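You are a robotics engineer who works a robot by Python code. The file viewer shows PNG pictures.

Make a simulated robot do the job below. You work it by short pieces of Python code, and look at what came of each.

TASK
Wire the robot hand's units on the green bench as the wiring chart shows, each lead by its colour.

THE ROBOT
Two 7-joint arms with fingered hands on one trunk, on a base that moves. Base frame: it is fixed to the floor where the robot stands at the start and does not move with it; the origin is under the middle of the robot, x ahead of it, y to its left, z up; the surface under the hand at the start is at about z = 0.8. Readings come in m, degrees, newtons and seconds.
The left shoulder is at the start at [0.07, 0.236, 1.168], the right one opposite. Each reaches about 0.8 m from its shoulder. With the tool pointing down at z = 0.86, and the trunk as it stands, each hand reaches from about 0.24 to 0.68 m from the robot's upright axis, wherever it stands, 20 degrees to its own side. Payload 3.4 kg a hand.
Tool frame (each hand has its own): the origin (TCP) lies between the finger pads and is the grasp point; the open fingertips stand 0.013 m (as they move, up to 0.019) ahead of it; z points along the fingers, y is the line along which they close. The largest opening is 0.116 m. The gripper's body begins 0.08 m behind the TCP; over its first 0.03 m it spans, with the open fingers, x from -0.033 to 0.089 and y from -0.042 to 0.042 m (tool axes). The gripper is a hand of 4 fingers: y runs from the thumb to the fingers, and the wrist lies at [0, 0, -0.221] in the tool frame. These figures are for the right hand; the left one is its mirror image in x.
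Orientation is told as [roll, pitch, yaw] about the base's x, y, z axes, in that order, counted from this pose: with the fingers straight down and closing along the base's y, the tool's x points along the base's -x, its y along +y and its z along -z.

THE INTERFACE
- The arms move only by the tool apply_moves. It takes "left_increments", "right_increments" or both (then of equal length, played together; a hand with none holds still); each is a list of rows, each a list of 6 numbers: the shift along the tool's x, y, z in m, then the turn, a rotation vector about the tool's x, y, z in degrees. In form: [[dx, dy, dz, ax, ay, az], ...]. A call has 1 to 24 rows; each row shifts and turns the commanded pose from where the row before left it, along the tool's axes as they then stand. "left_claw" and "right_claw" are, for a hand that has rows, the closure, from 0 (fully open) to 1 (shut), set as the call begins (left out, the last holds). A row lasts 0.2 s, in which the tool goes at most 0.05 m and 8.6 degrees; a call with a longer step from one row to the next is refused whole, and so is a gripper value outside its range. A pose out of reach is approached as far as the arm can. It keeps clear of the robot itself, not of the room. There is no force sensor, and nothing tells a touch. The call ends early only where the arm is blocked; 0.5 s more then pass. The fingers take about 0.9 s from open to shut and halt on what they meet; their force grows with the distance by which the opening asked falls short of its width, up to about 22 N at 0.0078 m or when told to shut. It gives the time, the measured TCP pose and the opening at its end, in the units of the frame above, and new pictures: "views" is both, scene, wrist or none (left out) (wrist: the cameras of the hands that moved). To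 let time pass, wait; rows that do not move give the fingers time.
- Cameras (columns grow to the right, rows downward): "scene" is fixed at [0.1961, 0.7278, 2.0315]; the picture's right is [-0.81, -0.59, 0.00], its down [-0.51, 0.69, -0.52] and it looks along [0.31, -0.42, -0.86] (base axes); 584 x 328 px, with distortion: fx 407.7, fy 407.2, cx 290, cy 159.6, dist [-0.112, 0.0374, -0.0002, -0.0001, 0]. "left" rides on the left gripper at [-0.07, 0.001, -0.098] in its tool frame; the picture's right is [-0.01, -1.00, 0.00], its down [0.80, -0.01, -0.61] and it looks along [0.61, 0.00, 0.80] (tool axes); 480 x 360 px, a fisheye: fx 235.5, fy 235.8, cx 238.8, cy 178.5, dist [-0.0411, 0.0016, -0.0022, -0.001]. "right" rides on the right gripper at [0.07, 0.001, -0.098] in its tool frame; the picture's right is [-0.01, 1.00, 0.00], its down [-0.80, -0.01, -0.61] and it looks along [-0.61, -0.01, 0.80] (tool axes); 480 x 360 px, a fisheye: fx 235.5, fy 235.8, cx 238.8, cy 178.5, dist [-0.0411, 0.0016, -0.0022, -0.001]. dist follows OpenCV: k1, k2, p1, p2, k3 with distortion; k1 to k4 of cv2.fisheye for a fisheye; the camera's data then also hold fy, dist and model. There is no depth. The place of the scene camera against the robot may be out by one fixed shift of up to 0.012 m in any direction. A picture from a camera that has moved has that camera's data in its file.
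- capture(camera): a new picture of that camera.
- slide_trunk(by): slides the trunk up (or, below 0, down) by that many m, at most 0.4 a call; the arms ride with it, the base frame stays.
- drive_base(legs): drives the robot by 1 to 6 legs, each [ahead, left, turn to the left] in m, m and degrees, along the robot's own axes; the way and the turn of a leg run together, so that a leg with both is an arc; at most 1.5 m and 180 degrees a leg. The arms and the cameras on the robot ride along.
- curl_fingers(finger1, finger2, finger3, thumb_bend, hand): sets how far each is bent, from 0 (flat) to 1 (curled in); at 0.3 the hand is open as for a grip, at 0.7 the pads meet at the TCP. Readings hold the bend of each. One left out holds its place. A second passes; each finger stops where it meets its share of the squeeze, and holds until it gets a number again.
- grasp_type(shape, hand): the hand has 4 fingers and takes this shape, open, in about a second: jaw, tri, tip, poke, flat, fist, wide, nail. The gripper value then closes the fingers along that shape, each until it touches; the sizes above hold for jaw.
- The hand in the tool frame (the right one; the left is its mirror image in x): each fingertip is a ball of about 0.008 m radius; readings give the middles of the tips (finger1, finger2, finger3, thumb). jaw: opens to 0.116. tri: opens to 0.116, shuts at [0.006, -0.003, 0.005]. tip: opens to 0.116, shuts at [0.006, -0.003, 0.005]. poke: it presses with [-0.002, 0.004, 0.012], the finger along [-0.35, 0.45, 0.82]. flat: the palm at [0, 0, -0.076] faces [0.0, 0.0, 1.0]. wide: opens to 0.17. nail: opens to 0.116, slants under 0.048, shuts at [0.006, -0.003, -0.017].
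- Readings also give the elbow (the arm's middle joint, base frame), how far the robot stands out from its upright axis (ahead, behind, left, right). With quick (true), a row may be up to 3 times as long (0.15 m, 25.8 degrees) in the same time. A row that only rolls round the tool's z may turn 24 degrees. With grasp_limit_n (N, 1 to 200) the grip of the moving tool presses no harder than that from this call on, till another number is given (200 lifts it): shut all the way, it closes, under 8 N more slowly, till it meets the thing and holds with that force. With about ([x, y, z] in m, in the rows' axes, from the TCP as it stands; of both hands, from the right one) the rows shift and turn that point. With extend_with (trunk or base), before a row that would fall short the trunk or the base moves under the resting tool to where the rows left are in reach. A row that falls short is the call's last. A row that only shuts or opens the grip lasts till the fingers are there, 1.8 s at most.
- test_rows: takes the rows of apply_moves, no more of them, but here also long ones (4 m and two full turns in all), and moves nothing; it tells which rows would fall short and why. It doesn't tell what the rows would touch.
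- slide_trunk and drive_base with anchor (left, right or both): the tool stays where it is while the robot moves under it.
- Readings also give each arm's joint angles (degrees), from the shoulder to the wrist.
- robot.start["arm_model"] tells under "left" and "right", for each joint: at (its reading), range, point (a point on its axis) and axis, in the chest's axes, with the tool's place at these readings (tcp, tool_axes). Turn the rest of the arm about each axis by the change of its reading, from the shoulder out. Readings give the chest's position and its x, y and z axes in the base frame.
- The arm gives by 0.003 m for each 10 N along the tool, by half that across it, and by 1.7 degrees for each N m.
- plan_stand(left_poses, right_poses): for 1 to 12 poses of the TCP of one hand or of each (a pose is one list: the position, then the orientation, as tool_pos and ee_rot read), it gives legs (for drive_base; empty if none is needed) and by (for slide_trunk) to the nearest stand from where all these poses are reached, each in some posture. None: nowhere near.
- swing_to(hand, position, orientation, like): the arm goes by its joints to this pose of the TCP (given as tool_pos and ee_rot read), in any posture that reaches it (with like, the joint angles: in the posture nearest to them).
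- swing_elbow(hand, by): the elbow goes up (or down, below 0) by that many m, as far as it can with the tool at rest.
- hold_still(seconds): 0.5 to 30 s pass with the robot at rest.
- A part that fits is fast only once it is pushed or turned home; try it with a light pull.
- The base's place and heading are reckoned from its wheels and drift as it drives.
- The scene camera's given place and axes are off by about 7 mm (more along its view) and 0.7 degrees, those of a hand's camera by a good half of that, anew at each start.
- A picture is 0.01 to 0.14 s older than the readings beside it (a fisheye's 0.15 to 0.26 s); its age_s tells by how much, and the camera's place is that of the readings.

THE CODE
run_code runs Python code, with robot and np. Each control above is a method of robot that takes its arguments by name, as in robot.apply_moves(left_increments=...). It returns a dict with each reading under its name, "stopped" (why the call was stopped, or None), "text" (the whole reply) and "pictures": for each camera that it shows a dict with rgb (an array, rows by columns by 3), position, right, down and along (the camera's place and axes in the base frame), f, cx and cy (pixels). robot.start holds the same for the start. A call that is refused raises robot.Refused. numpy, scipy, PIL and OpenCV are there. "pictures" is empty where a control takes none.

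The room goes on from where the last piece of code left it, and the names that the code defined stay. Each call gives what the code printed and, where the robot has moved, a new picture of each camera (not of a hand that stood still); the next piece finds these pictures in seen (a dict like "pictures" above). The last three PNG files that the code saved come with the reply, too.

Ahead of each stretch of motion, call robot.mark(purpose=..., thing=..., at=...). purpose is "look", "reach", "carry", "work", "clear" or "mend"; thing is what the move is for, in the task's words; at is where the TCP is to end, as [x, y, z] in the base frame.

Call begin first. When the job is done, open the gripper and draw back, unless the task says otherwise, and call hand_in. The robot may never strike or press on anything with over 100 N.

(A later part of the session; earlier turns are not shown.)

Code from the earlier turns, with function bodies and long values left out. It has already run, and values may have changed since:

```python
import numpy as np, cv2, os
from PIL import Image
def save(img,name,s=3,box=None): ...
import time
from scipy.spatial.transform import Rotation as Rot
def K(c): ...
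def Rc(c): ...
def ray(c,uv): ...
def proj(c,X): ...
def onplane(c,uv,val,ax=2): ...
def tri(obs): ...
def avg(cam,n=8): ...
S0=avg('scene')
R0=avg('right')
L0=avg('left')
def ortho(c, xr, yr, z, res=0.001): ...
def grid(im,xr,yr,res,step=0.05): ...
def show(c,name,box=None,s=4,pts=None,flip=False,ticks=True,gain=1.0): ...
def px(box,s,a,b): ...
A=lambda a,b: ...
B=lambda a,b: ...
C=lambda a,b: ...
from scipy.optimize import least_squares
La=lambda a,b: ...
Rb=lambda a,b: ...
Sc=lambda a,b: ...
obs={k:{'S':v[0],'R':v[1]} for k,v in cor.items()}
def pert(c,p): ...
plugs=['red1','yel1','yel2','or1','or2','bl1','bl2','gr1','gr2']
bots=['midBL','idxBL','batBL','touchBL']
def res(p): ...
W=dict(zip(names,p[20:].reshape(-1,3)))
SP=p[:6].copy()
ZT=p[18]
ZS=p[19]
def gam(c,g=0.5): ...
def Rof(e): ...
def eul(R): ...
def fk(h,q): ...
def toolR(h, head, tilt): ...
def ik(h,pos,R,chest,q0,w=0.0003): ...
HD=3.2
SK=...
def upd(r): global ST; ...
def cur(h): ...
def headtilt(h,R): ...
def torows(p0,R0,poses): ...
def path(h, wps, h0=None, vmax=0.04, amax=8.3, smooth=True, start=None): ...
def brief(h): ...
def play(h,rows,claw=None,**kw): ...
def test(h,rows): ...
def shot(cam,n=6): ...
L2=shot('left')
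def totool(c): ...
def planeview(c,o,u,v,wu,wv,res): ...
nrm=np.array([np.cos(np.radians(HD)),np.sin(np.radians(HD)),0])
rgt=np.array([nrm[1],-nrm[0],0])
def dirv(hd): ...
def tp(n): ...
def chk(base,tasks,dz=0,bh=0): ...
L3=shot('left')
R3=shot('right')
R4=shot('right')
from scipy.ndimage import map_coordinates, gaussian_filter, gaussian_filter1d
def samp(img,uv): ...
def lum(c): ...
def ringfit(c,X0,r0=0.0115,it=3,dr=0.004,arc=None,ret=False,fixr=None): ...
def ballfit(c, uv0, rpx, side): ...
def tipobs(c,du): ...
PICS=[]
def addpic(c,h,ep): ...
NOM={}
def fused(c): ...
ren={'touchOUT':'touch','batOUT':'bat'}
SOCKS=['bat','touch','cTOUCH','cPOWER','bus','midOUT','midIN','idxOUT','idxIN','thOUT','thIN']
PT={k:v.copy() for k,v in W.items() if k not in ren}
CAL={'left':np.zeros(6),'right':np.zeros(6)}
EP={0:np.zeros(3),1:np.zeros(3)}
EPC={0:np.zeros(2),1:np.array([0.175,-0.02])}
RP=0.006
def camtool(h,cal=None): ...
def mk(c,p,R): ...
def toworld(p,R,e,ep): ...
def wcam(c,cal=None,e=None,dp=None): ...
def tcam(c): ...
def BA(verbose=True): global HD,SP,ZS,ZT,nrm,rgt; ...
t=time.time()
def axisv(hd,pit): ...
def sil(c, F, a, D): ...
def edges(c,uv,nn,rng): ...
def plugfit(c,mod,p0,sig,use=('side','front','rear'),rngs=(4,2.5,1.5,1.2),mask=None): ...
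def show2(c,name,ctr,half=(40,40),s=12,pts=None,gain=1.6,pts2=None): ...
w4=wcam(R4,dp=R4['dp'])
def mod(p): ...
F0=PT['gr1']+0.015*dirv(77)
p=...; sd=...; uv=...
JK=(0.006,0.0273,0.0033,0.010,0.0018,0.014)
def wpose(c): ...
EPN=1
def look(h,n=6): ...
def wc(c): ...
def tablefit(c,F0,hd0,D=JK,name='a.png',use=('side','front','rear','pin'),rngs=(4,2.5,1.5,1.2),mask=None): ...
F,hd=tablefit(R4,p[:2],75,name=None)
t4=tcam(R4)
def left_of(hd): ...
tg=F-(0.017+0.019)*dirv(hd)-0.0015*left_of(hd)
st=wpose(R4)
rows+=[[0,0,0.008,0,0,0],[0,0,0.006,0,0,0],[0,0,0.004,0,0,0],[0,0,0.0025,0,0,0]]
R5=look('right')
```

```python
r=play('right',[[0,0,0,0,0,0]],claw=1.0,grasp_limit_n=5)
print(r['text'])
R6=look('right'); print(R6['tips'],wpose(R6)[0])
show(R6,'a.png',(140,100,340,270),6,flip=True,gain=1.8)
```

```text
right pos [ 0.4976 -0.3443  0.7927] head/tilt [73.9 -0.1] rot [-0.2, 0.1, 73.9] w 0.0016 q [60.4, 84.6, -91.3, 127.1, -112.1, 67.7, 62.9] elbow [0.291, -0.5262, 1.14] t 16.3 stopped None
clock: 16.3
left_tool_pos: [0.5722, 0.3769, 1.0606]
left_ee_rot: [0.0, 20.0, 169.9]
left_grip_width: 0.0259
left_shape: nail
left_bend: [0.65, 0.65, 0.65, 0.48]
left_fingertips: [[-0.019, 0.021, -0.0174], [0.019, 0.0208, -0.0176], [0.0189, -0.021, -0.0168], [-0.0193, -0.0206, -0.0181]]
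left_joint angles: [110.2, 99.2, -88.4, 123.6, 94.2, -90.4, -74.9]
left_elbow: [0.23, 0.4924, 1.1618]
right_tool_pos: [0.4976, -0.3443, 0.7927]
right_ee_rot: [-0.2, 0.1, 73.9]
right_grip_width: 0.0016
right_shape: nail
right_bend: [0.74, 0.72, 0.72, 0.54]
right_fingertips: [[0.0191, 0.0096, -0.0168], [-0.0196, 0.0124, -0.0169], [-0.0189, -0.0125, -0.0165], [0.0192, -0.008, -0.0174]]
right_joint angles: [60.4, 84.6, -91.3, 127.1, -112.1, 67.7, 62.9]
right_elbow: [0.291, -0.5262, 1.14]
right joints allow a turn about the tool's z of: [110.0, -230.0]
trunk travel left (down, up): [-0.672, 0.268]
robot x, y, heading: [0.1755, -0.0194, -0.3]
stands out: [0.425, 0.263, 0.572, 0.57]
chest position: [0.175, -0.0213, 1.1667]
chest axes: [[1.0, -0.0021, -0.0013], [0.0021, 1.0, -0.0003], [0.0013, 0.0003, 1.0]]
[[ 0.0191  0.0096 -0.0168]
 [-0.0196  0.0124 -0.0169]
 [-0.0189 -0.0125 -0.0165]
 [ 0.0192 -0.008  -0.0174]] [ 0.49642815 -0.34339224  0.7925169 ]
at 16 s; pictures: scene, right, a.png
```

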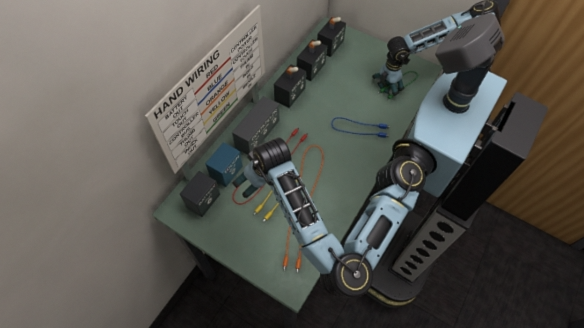

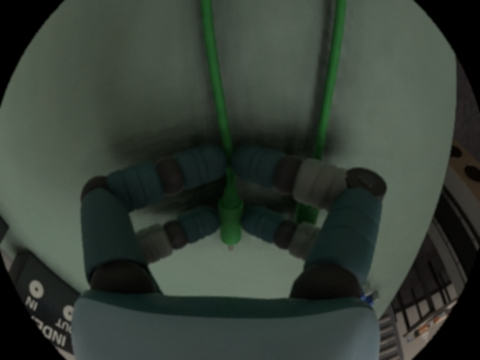

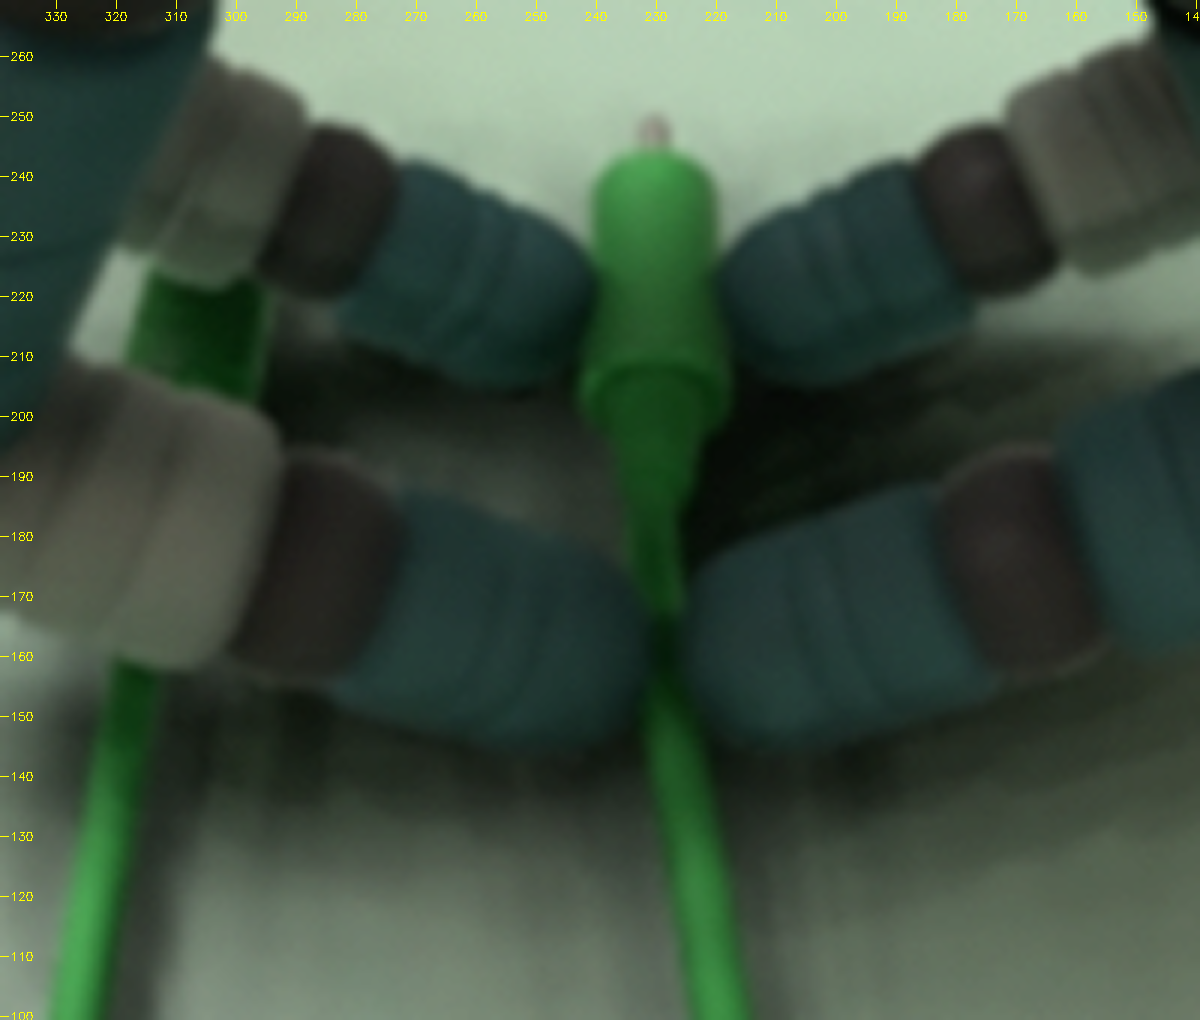

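```python
robot.mark(purpose="carry",thing="green lead's first plug to INDEX OUT",at=[0.70,-0.227,0.822])
r=play('right',[[0,0,-0.008,0,0,0]]*5)
R7=look('right'); print(R7['tips'],wpose(R7)[0])
def handfit(c,p0=None,D=JK,name=None,use=('side','front','rear','pin','tip'),rngs=(3,2,1.5,1.2),sig=(.003,.002,.0015,5,5)):
    # pose in the tool frame; forward = -x (right) or +x (left). p: ahead, y, z of the body's front face, yaw, pitch (nose up +)
    t=tcam(c); sg=-1 if c['hand']=='right' else 1
    def mod(p):
        a=np.array([sg*np.cos(np.radians(p[3]))*np.cos(np.radians(p[4])),np.sin(np.radians(p[3]))*np.cos(np.radians(p[4])),-np.sin(np.radians(p[4]))])
        return np.array([sg*p[0],p[1],p[2]]),a,D
    if p0 is None: p0=[0.036,0,-0.015,0,0]
    tipv=proj(t,c['tips'][1:3])[:,1].mean()
    mask=lambda uv,lab:~((lab=='side')&(np.abs(uv[:,1]-tipv)<7))
    p,uv,sd=plugfit(t,mod,p0,sig,use=use,rngs=rngs,mask=mask)
    F,a,_=mod(p); print('in hand',(p[:3]*1000).round(1),p[3:].round(1),'sd',(sd[:3]*1000).round(1),sd[3:].round(1),'tip',((F+a*D[5])*1000).round(1))
    im=show2(c,name,(232,220),(35,45),10,pts=uv,gain=1.8)
    return p,F,a,im
ims=[]
for c in(R5,R6,R7):
    p,F,a,im=handfit(c,[0.036,0.002*(c is R5),-0.015,0,0]); ims.append(im)
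Image.fromarray(np.hstack(ims)).save('a.png')
```

```text
right pos [ 0.4988 -0.3438  0.8318] head/tilt [73.9 -0.2] rot [-0.1, 0.2, 73.9] w 0.0009 q [63.4, 88.2, -87.3, 131.2, -107.1, 72.9, 61.6] elbow [0.2768, -0.5295, 1.1507] t 18.1 stopped None
[[ 0.0191  0.0096 -0.0168]
 [-0.0189  0.0124 -0.0167]
 [-0.018  -0.0125 -0.0183]
 [ 0.0198 -0.0075 -0.0167]] [ 0.4967214  -0.3433671   0.83144807]
in hand [ 32.3   2.1 -15.6] [0.5 0.1] sd [1.4 0.1 1. ] [0.3 0.8] tip [-46.3   2.2 -15.6]
in hand [ 30.9  -0.5 -16.9] [-1.8 -0.5] sd [1.4 0.1 1. ] [0.3 0.8] tip [-44.9  -0.9 -16.8]
in hand [ 34.7  -0.9 -14.2] [-3.3  0.6] sd [1.1 0.1 0.8] [0.3 0.7] tip [-48.6  -1.7 -14.4]
at 18 s; pictures: scene, right
```

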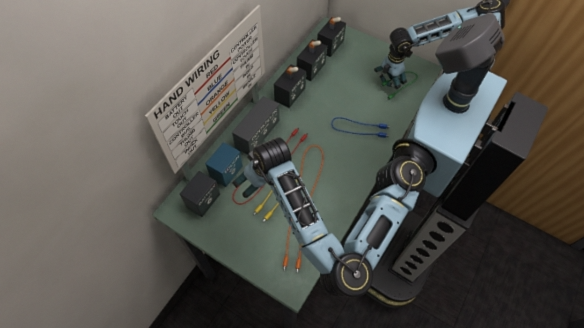

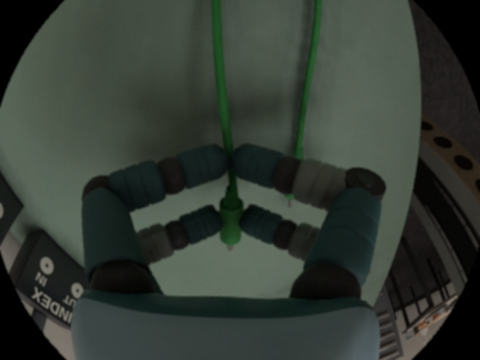

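View /workdir/runs/start0/a.png

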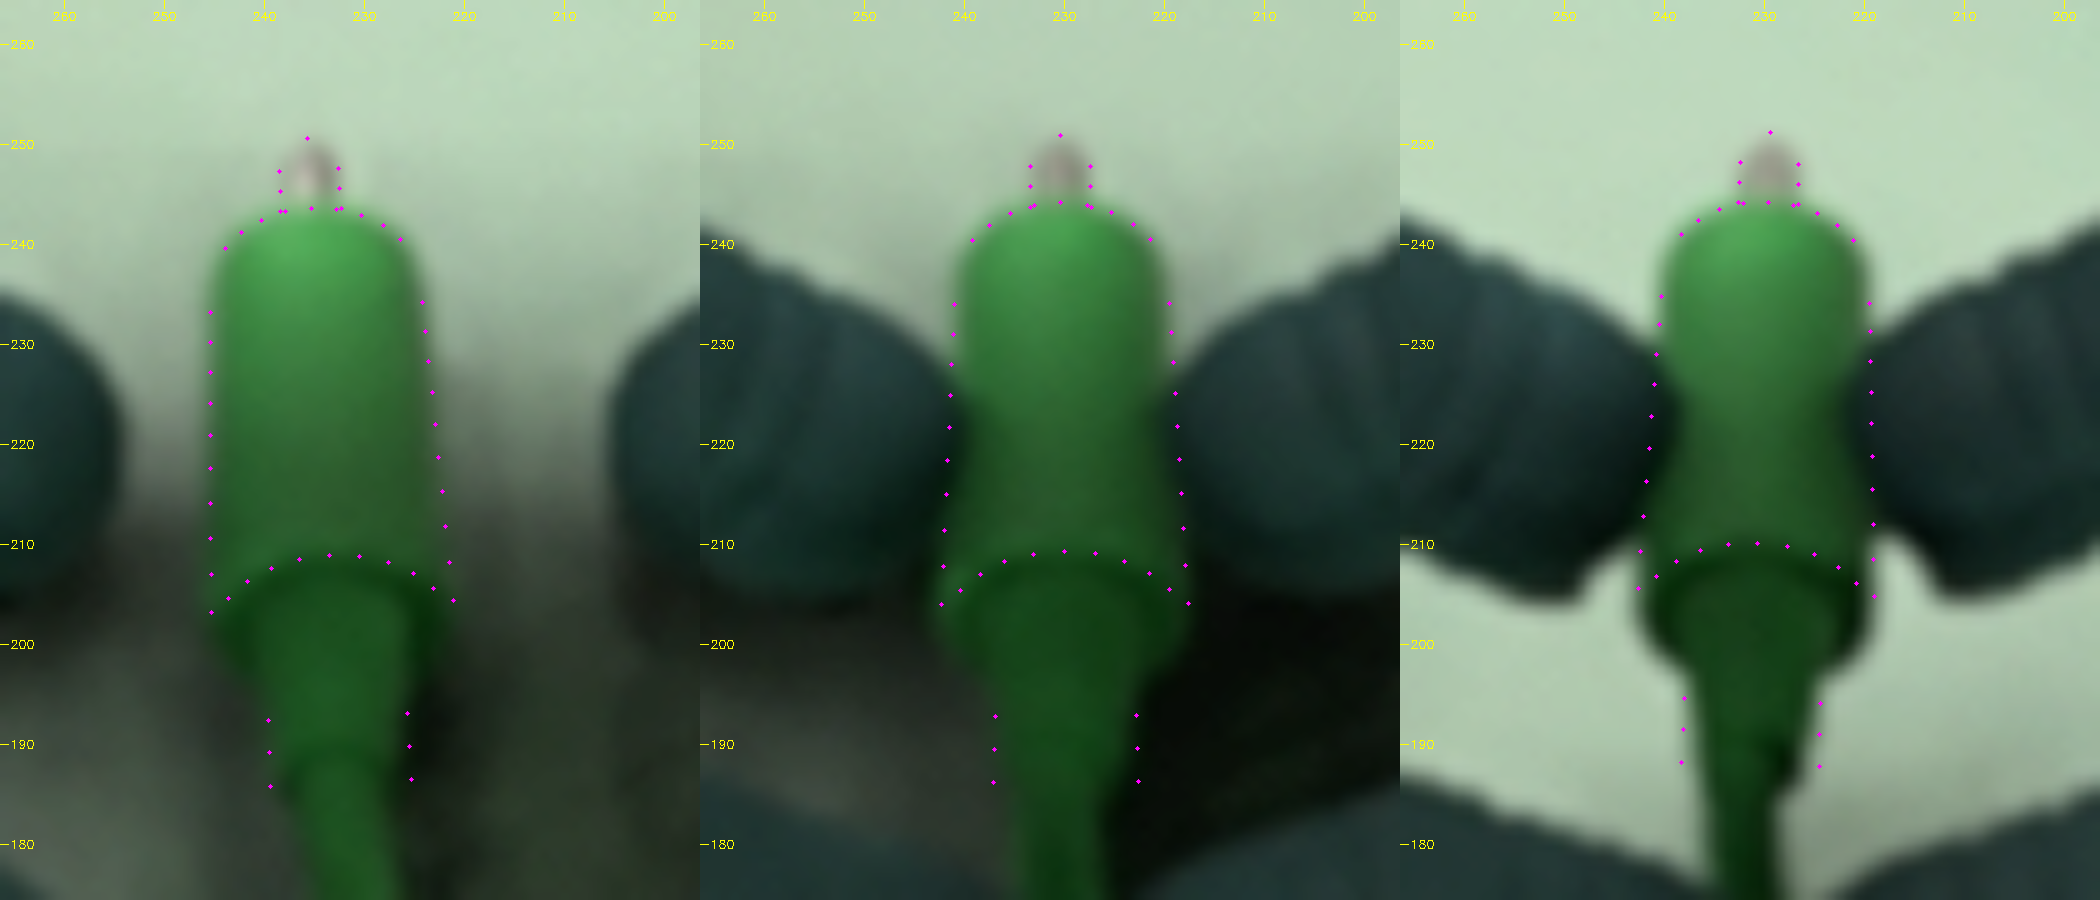

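```python
def tgt_for(h,sock,tipT,gap,head):
    R=toolR(h,head,0); return PT[sock]-gap*nrm-R@tipT
tipT=np.array([-0.0485,-0.001,-0.0145])
tg=tgt_for('right','idxOUT',tipT,0.016,HD+1.5)
st=wpose(R7)
rows=path('right',[([0.55,-0.27,0.86],35,0),(tg-0.06*nrm+[0,0,0.01],HD+1.5,0),(tg,HD+1.5,0)],start=st,vmax=0.03); print(len(rows),tg)
r=play('right',rows,claw=1.0,grasp_limit_n=15)
R8=look('right'); print(R8['tips'],wpose(R8)[0])
p,F,a,im=handfit(R8,[0.034,-0.001,-0.0145,-2,0])
w=wc(R8)
for k in('idxOUT','idxIN','midIN','midOUT'): print(k,proj(w,PT[k]).round(1))
show(R8,'a.png',(100,150,380,310),5,flip=True,gain=1.6,pts=proj(w,[PT[k] for k in('idxOUT','idxIN','midIN','midOUT')]))
Image.fromarray(im).save('b.png')
```

```text
11 [ 0.69796455 -0.22775179  0.8228812 ]
right pos [ 0.7003 -0.2286  0.8229] head/tilt [4.4 0.2] rot [0.3, -0.2, 4.4] w 0.0004 q [72.6, 40.7, -85.9, 83.5, -102.3, 80.8, 128.7] elbow [0.4582, -0.412, 1.0967] t 21.0 stopped None
[[ 0.0191  0.0074 -0.0185]
 [-0.0191  0.0108 -0.0175]
 [-0.0184 -0.0105 -0.0172]
 [ 0.0184 -0.005  -0.0186]] [ 0.69770516 -0.22834203  0.82283362]
in hand [ 33.9  -1.  -15.2] [-3.3  0.7] sd [1.4 0.1 1. ] [0.3 0.7] tip [-47.9  -1.8 -15.3]
idxOUT [[231.7 263.3]]
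idxIN [[148.3 258.8]]
midIN [[362.3 254.6]]
midOUT [[413.9 245. ]]
at 21 s; pictures: scene, right, a.png, b.png
```

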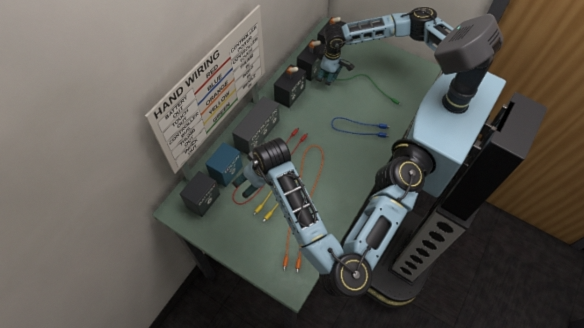

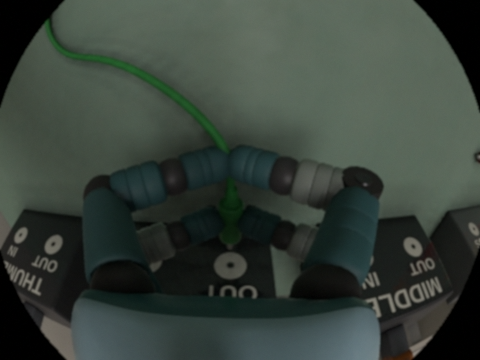

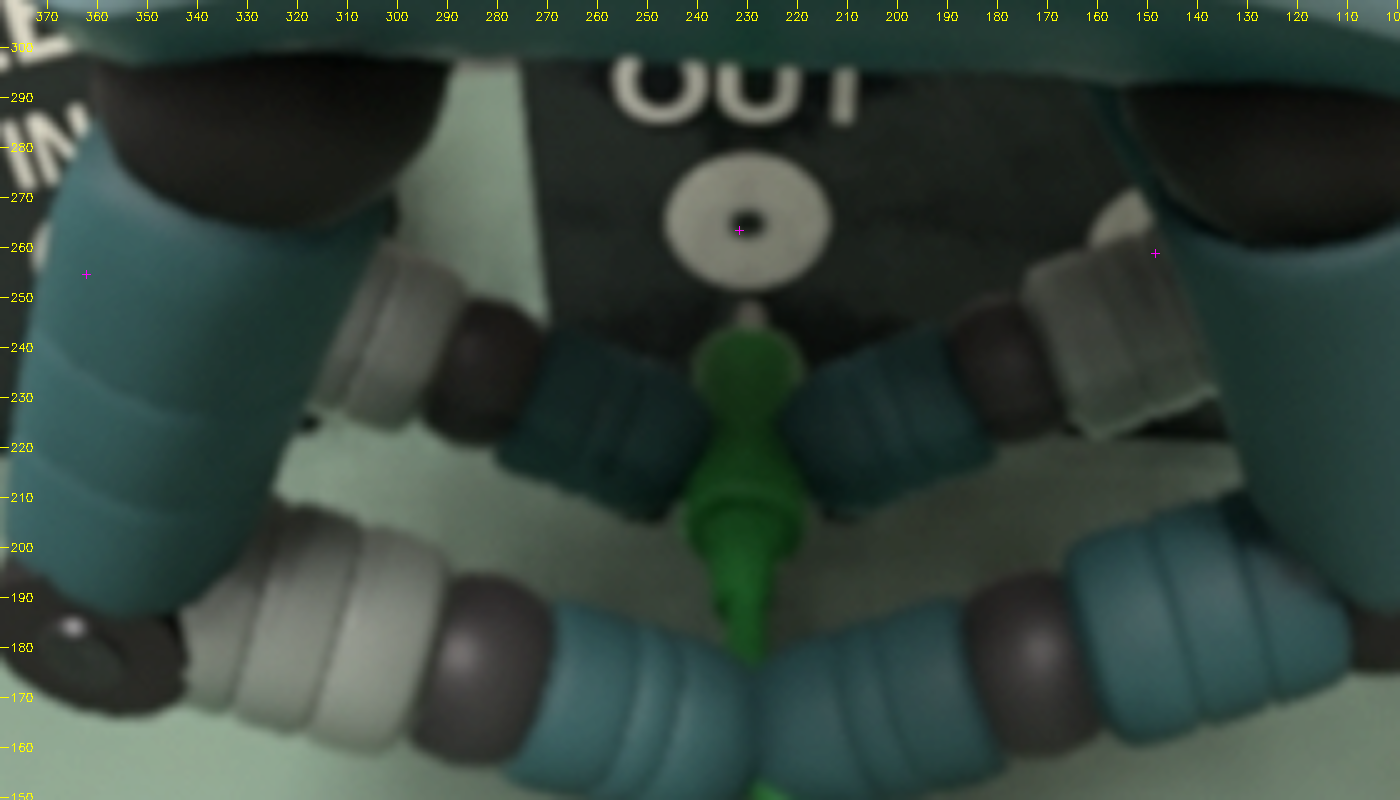

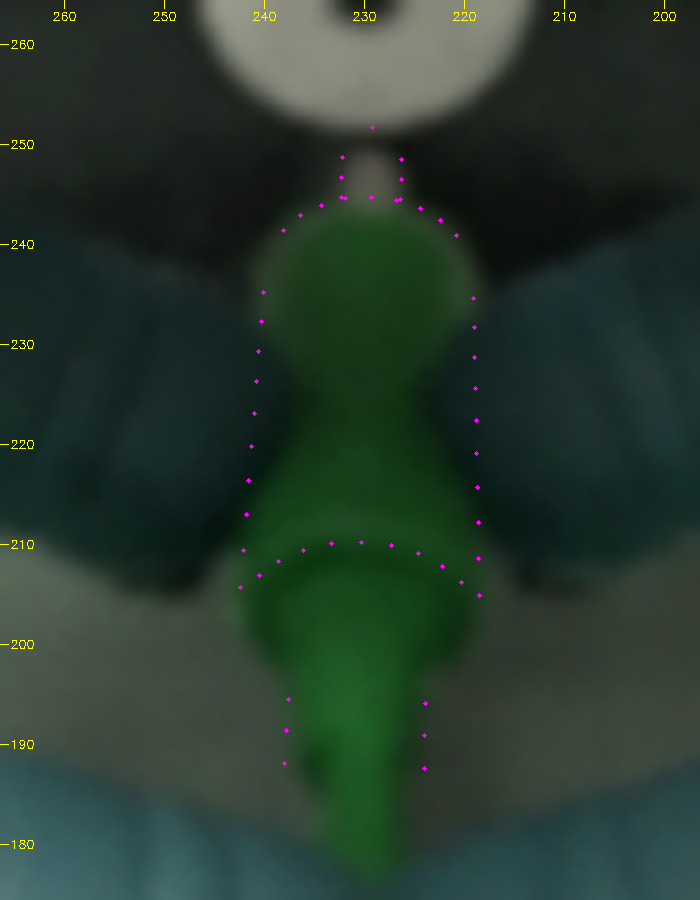

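```python
def rings(c,ks,arcs={}):
    w=wc(c)
    for k in ks:
        uv,r_,X,e,b=ringfit(w,PT[k],r0=0.0114,arc=arcs.get(k)); print(' ',k,uv.round(1),round(r_*1000,2),((X-PT[k])*1000).round(1),round(e,2),round(b)); c['obs'][k]=uv
rings(R8,['idxOUT','midOUT','thOUT','thIN']); rings(R7,['idxIN']); rings(R5,['idxIN'])
for c in(R5,R7,R8): PICS.append(c)
BA()
def intool(c,X): p,R=wpose(c); return R.T@(np.array(X)-p)
print(intool(R8,PT['idxOUT']),wpose(R8)[0],wpose(R5)[0],headtilt('right',wpose(R8)[1]))
```

```text
idxOUT [229.9 264.8] 11.09 [ 0.1 -1.2  1.3] 0.02 59
  midOUT [412.7 246.3] 11.3 [ 0.1 -2.3  1. ] 0.1 82
  thOUT [ 52.9 243.9] 11.2 [ 0.2 -3.2  1.2] 0.09 78
  thIN [ 20.3 234.7] 11.26 [-0.   0.7  1.2] 0.28 71
  idxIN [ 46.4 265.1] 11.4 [-0.1  1.4  0.4] 0.19 83
  idxIN [ 35.7 288.8] 11.46 [-0.   0.7  0.1] 0.11 87
0 right [-0.2 -0.   0.1] [-0.06  0.04  0.06] {'midTL': [-0.4, 0.9], 'gr1': [-0.5, -0.7]}
1 left [ 0.1 -0.3 -0.3] [-0.05 -0.04 -0.  ] {'or1': [0.6, -0.1], 'bl2': [-0.6, -0.7]}
2 left [0.1 0.2 0.1] [ 0.03 -0.03  0.06] {}
   tips [[-0.1, -0.3], [0.6, 1.9], [-0.1, 0.3], [-0.5, -0.6]]
3 right [0.1 0.  0.4] [ 0.05 -0.05  0.01] {}
4 left [-0.2 -0.2 -0. ] [-0.07  0.03 -0.07] {}
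   tips [[-0.0, -0.4], [0.7, 1.9], [-0.2, 0.2], [-0.4, -0.9]]
5 right [0.2 0.1 0.2] [ 0.01 -0.   -0.04] {}
   tips [[-1.4, -0.4], [-0.3, 0.6], [0.4, 0.3], [1.5, 0.7]]
6 right [ 0.  -0.1  0. ] [ 0.   -0.   -0.01] {}
7 right [ 0.1 -0.4 -0.1] [-0.    0.02 -0.08] {}
8 right [-0.4  0.7 -0.3] [0.02 0.01 0.03] {}
cost 30.5 n 143 ZT 0.8012 ZS 0.8382 HD 2.89 sd [1.06 0.83]
left [ 2.  -0.9  1.5] [ 0.07 -0.1  -0.39] sd [0.5 0.3 0.5]
right [ 2.8  4.8 -3. ] [-0.36 -0.03  0.19] sd [0.6 0.4 0.7]
ep 1 [-2.6  0.6] 0.08
bat [0.7283 0.445  0.8382] -0.1 -407.7
touch [0.7348 0.315  0.8382] -0.2 -277.6
cTOUCH [0.7416 0.1853 0.8382] 0.1 -147.7
cPOWER [0.7445 0.125  0.8381] -0.0 -87.3
bus [0.7479 0.0652 0.8382] 0.3 -27.4
midOUT [ 0.7543 -0.0648  0.8381] 0.2 102.7
midIN [ 0.7573 -0.1246  0.8382] 0.1 162.7
idxOUT [ 0.7621 -0.2244  0.8382] -0.1 262.6
idxIN [ 0.765  -0.2839  0.8382] -0.2 322.2
thOUT [ 0.7702 -0.3829  0.8382] -0.0 421.3
thIN [ 0.7732 -0.4422  0.8382] -0.0 480.7
[-0.06528291 -0.00210147 -0.01536869] [ 0.69691572 -0.22744499  0.82253129] [ 0.49586035 -0.34298628  0.79221272] (np.float64(4.5549067496755224), np.float64(0.26085554652846893))
at 21 s; pictures: none, as the robot has not moved
```

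```python
tipT=np.array([-0.0479,-0.0015,-0.0150])
hd=5.3
tg=tgt_for('right','idxOUT',tipT,0.003,hd)
rows=path('right',[(tg,hd,0)],start=wpose(R8),vmax=0.006); print(np.round(rows,4))
robot.mark(purpose="work",thing="green lead's first plug into INDEX OUT",at=list(tg+0.017*nrm))
r=play('right',rows)
R9=look('right'); print(R9['tips'],wpose(R9)[0])
rings(R9,['idxOUT','midOUT','thOUT'],{'idxOUT':(-30,210)})
def pnp(c):
    ks=list(c['obs'])
    s=least_squares(lambda d:np.r_[((proj(wcam(c,dp=d),[PT[k] for k in ks])-np.array([c['obs'][k] for k in ks]))/0.3).ravel(),d[:3]/0.0007,d[3:]/np.radians(.12)],np.zeros(6),x_scale=1e-3)
    c['dp']=s.x; print('pnp',(s.x[:3]*1000).round(1),np.degrees(s.x[3:]).round(2),round(s.cost,1))
pnp(R9); print(intool(R9,PT['idxOUT'])*1000)
p,F,a,im=handfit(R9,[0.034,-0.001,-0.0150,-2,0],sig=(.003,.002,.0005,5,3))
show2(R9,'a.png',(230,235),(35,40),14,gain=2,pts=[R9['obs']['idxOUT']])
```

```text
[[-4.800e-03 -4.000e-04 -2.000e-04  1.012e-01  8.810e-02 -2.484e-01]
 [-4.800e-03 -4.000e-04 -2.000e-04  1.015e-01  8.760e-02 -2.486e-01]
 [-4.800e-03 -4.000e-04 -2.000e-04  1.019e-01  8.720e-02 -2.488e-01]]
right pos [ 0.7142 -0.228   0.8243] head/tilt [ 5.1 -0.2] rot [0.0, 0.2, 5.1] w 0.0004 q [73.2, 37.7, -85.7, 77.9, -101.7, 81.4, 125.5] elbow [0.469, -0.4014, 1.0994] t 22.1 stopped None
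[[ 0.0191  0.0074 -0.0185]
 [-0.0191  0.0108 -0.0175]
 [-0.0184 -0.0105 -0.0172]
 [ 0.0184 -0.005  -0.0186]] [ 0.71234836 -0.22705967  0.82471991]
  idxOUT [230.5 250.7] 11.09 [-0.   0.7  0.6] 0.01 39
  midOUT [420.5 235.8] 11.34 [-0.   0.6  0.5] 0.12 79
  thOUT [ 45.1 228.9] 11.29 [-0.   0.2  0.3] 0.11 74
pnp [ 0.1 -0.6 -0.5] [-0.01  0.01  0.03] 1.1
[-49.67192861  -1.23059219 -14.14475313]
in hand [ 32.4  -0.8 -15.1] [-2.8 -1.7] sd [0.7 0.1 0.5] [0.5 0.6] tip [-46.3  -1.5 -14.7]
at 23 s; pictures: scene, right, a.png
```

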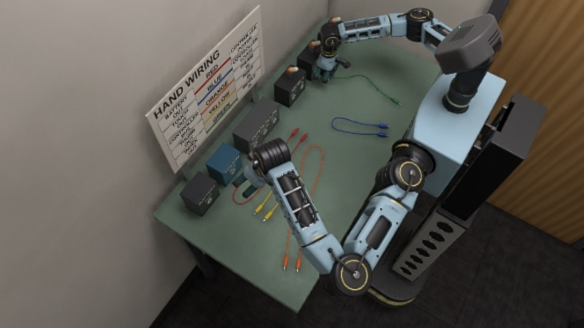

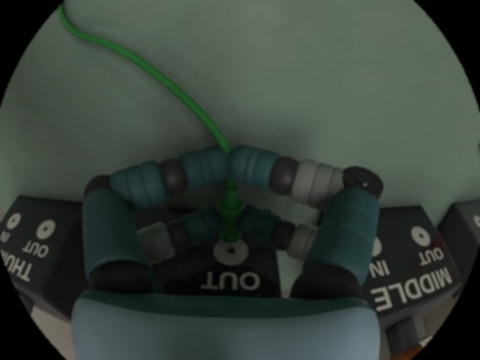

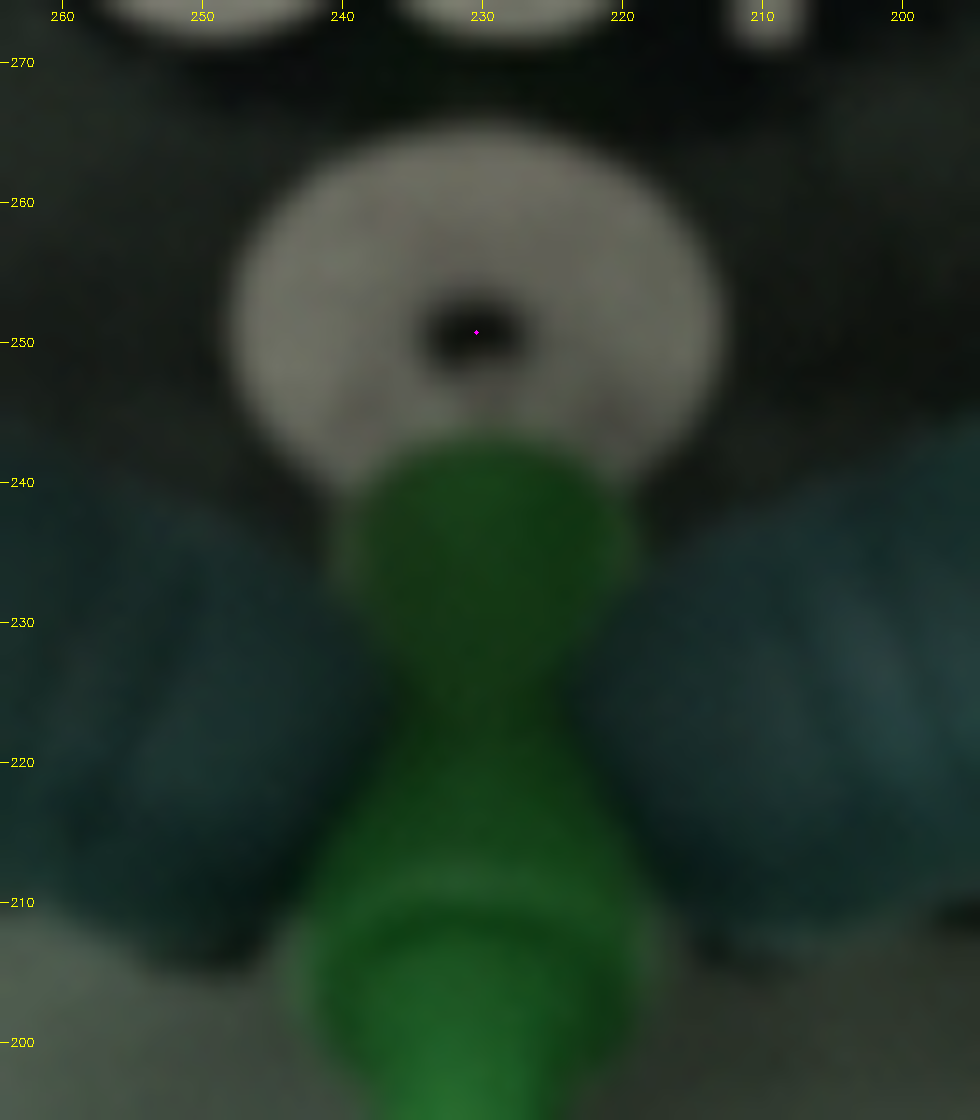

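```python
L4=look('left'); S3=avg('scene')
show(L4,'a.png',(0,120,110,300),7,flip=True,gain=1.5)
show(S3,'b.png',(280,0,400,110),9,gain=1.6)
show(S0,'c.png',(350,0,430,110),9,gain=1.6)
```

```text
at 23 s; pictures: a.png, b.png, c.png
```

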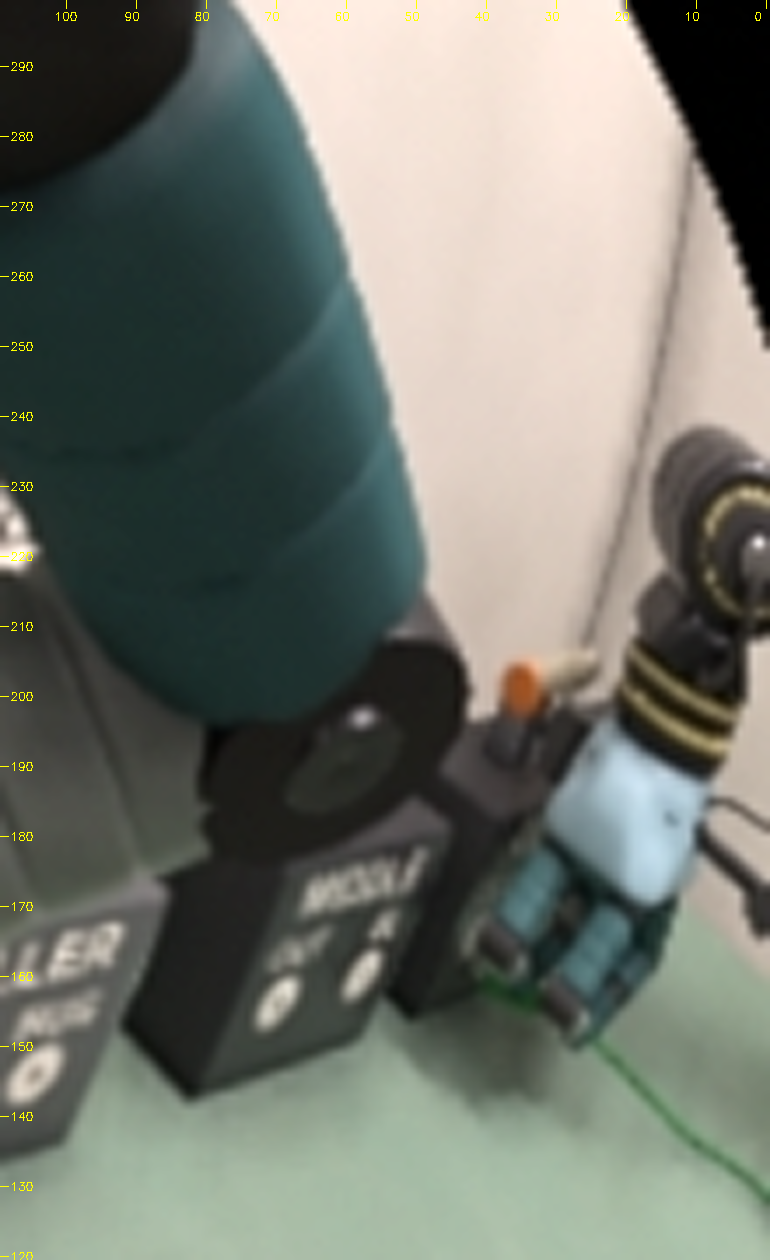

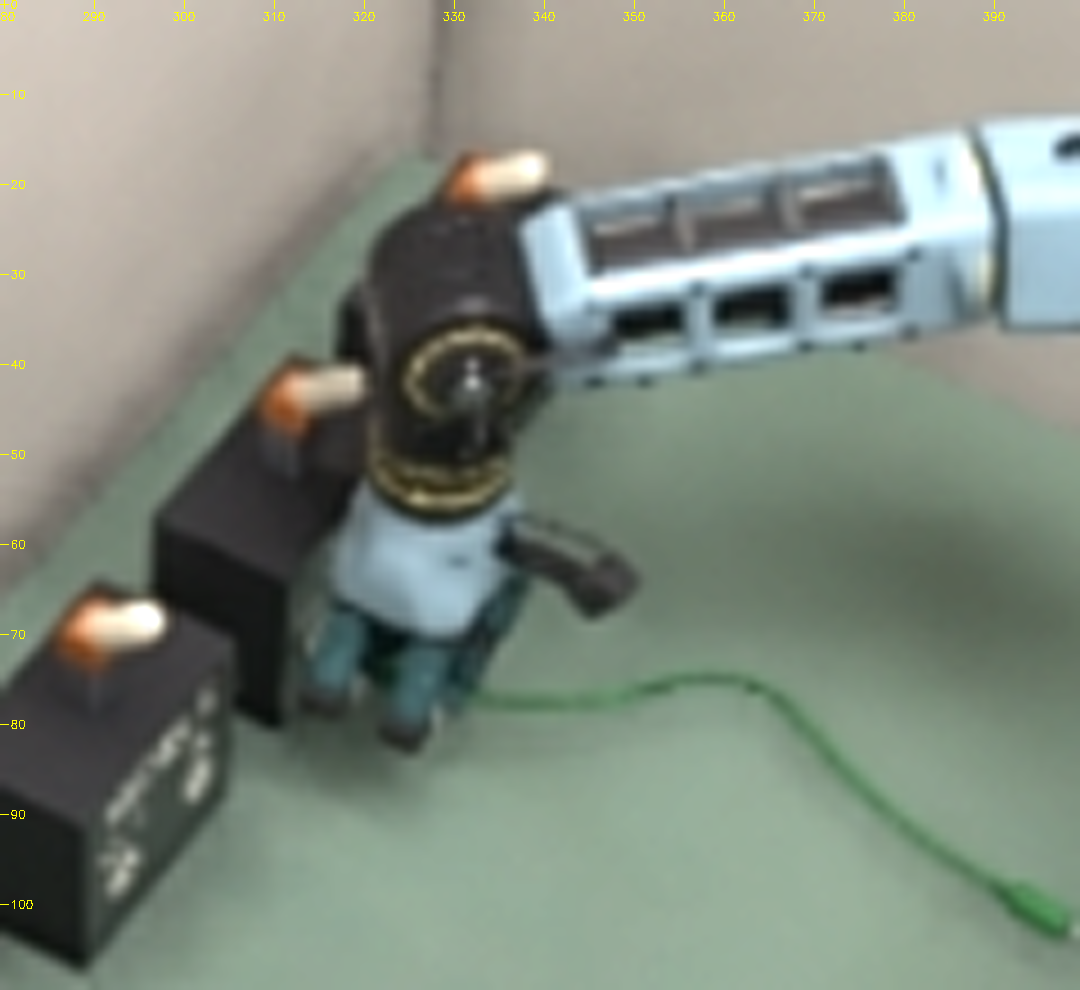

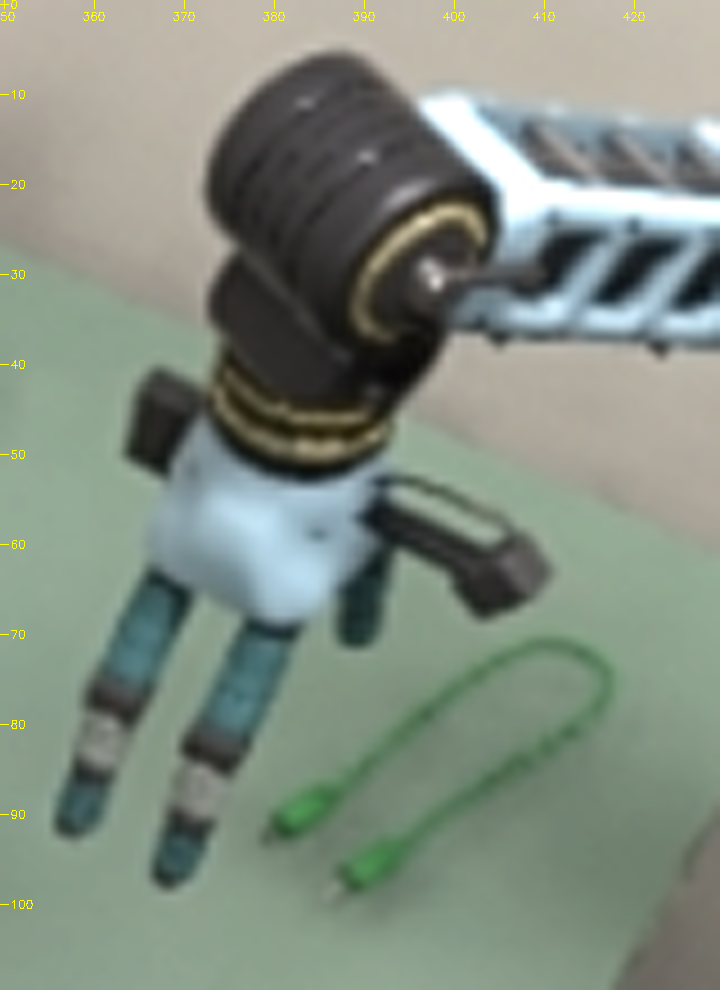

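```python
def shift(h,c,dW,n,extra=None):
    R=wpose(c)[1]; d=R.T@np.array(dW)/n; return [[float(v) for v in d]+[0.,0,0] for _ in range(n)]
rows=shift('right',R9,0.002*nrm-0.0003*rgt+[0,0,-0.0005],1)+shift('right',R9,0.008*nrm,3)
r=play('right',rows)
R10=look('right'); print(R10['tips'],wpose(R10)[0])
rings(R10,['idxOUT','midOUT','thOUT'],{'idxOUT':(0,180)}); pnp(R10); print(intool(R10,PT['idxOUT'])*1000)
p,F,a,im=handfit(R10,[0.033,-0.001,-0.0150,-2,0],sig=(.003,.002,.0005,5,3),use=('side','front','rear'))
show2(R10,'a.png',(230,225),(35,40),14,gain=2,pts=[R10['obs']['idxOUT']])
```

```text
right pos [ 0.7238 -0.2283  0.8245] head/tilt [ 5.1 -0.1] rot [-0.1, 0.1, 5.1] w 0.0 q [73.4, 35.7, -85.6, 74.2, -101.6, 81.3, 123.8] elbow [0.4733, -0.3957, 1.0991] t 24.5 stopped None
[[ 0.0191  0.0074 -0.0185]
 [-0.0187  0.006  -0.0196]
 [-0.0188 -0.0053 -0.0201]
 [ 0.0184 -0.005  -0.0186]] [ 0.72220266 -0.22723655  0.82365935]
  idxOUT [230.7 242.2] 11.0 [-0.   0.2  0.1] 0.09 24
  midOUT [426.7 228.3] 11.42 [-0.   0.7 -0.1] 0.1 81
  thOUT [ 39.3 221.3] 11.33 [ 0.  -0.8 -0.1] 0.1 75
pnp [ 0.4 -0.1 -0.4] [0.02 0.01 0.02] 0.7
[-39.53031396  -0.64991933 -14.94715384]
in hand [ 34.6  -2.4 -15. ] [-4.7  6.5] sd [0.8 0.4 0.5] [1. 1.] tip [-48.5  -3.5 -16.6]
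at 25 s; pictures: scene, right, a.png
```

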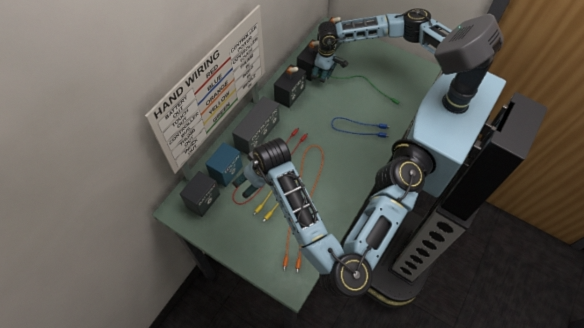

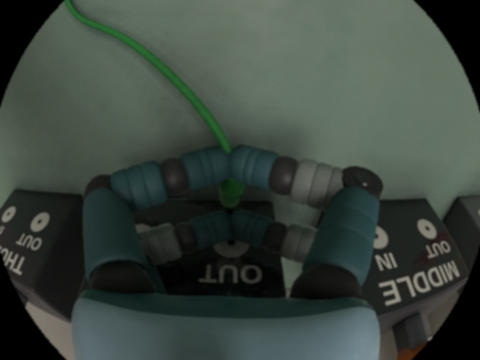

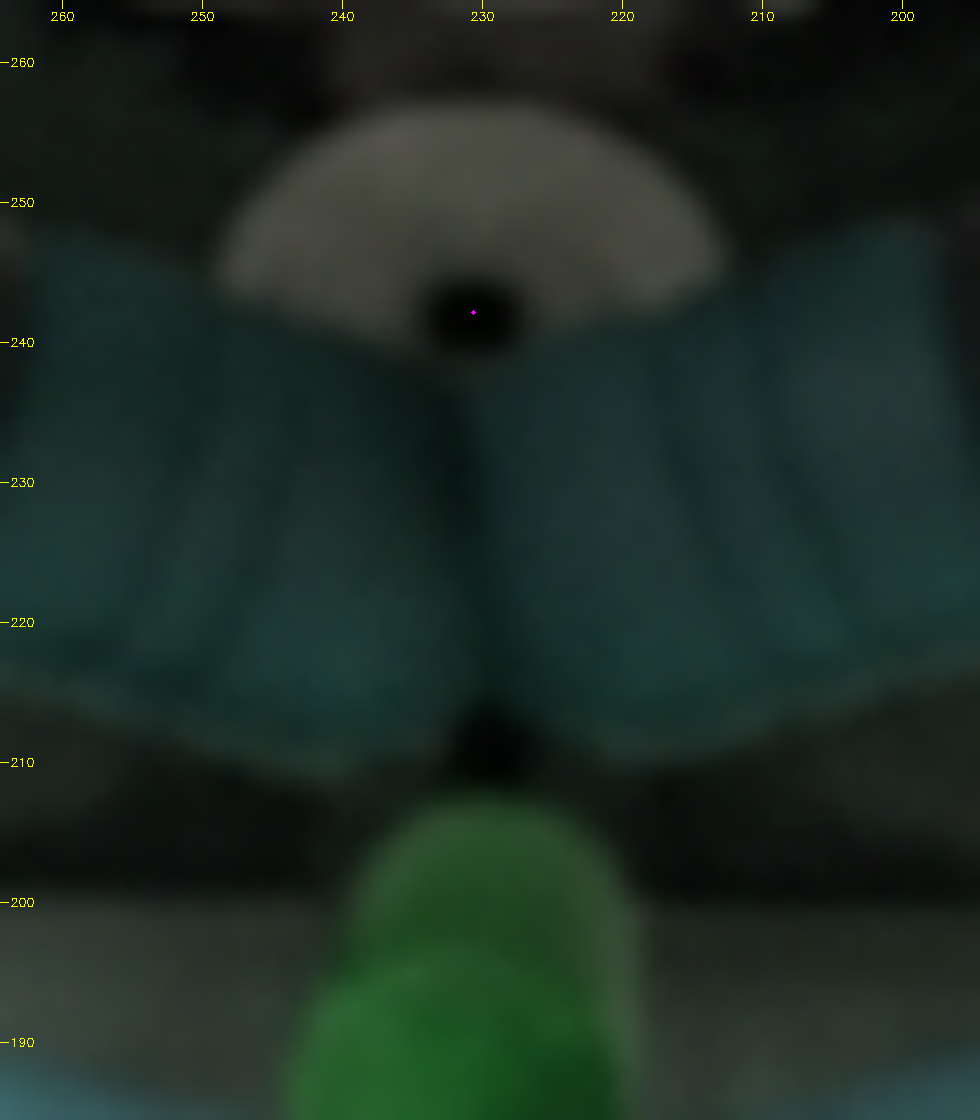

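```python
L5=look('left'); S4=avg('scene')
show(R10,'a.png',(170,120,290,270),7,flip=True,gain=2.2)
ims=[show2(c,None,(38,158),(22,22),16,gain=1.6) for c in(L4,L5)]
Image.fromarray(np.hstack(ims)).save('b.png')
ims=[show2(c,None,(230,240),(25,25),14,gain=2.5) for c in(R7,R8,R9)]
Image.fromarray(np.hstack(ims)).save('c.png')
```

```text
at 25 s; pictures: a.png, b.png
```

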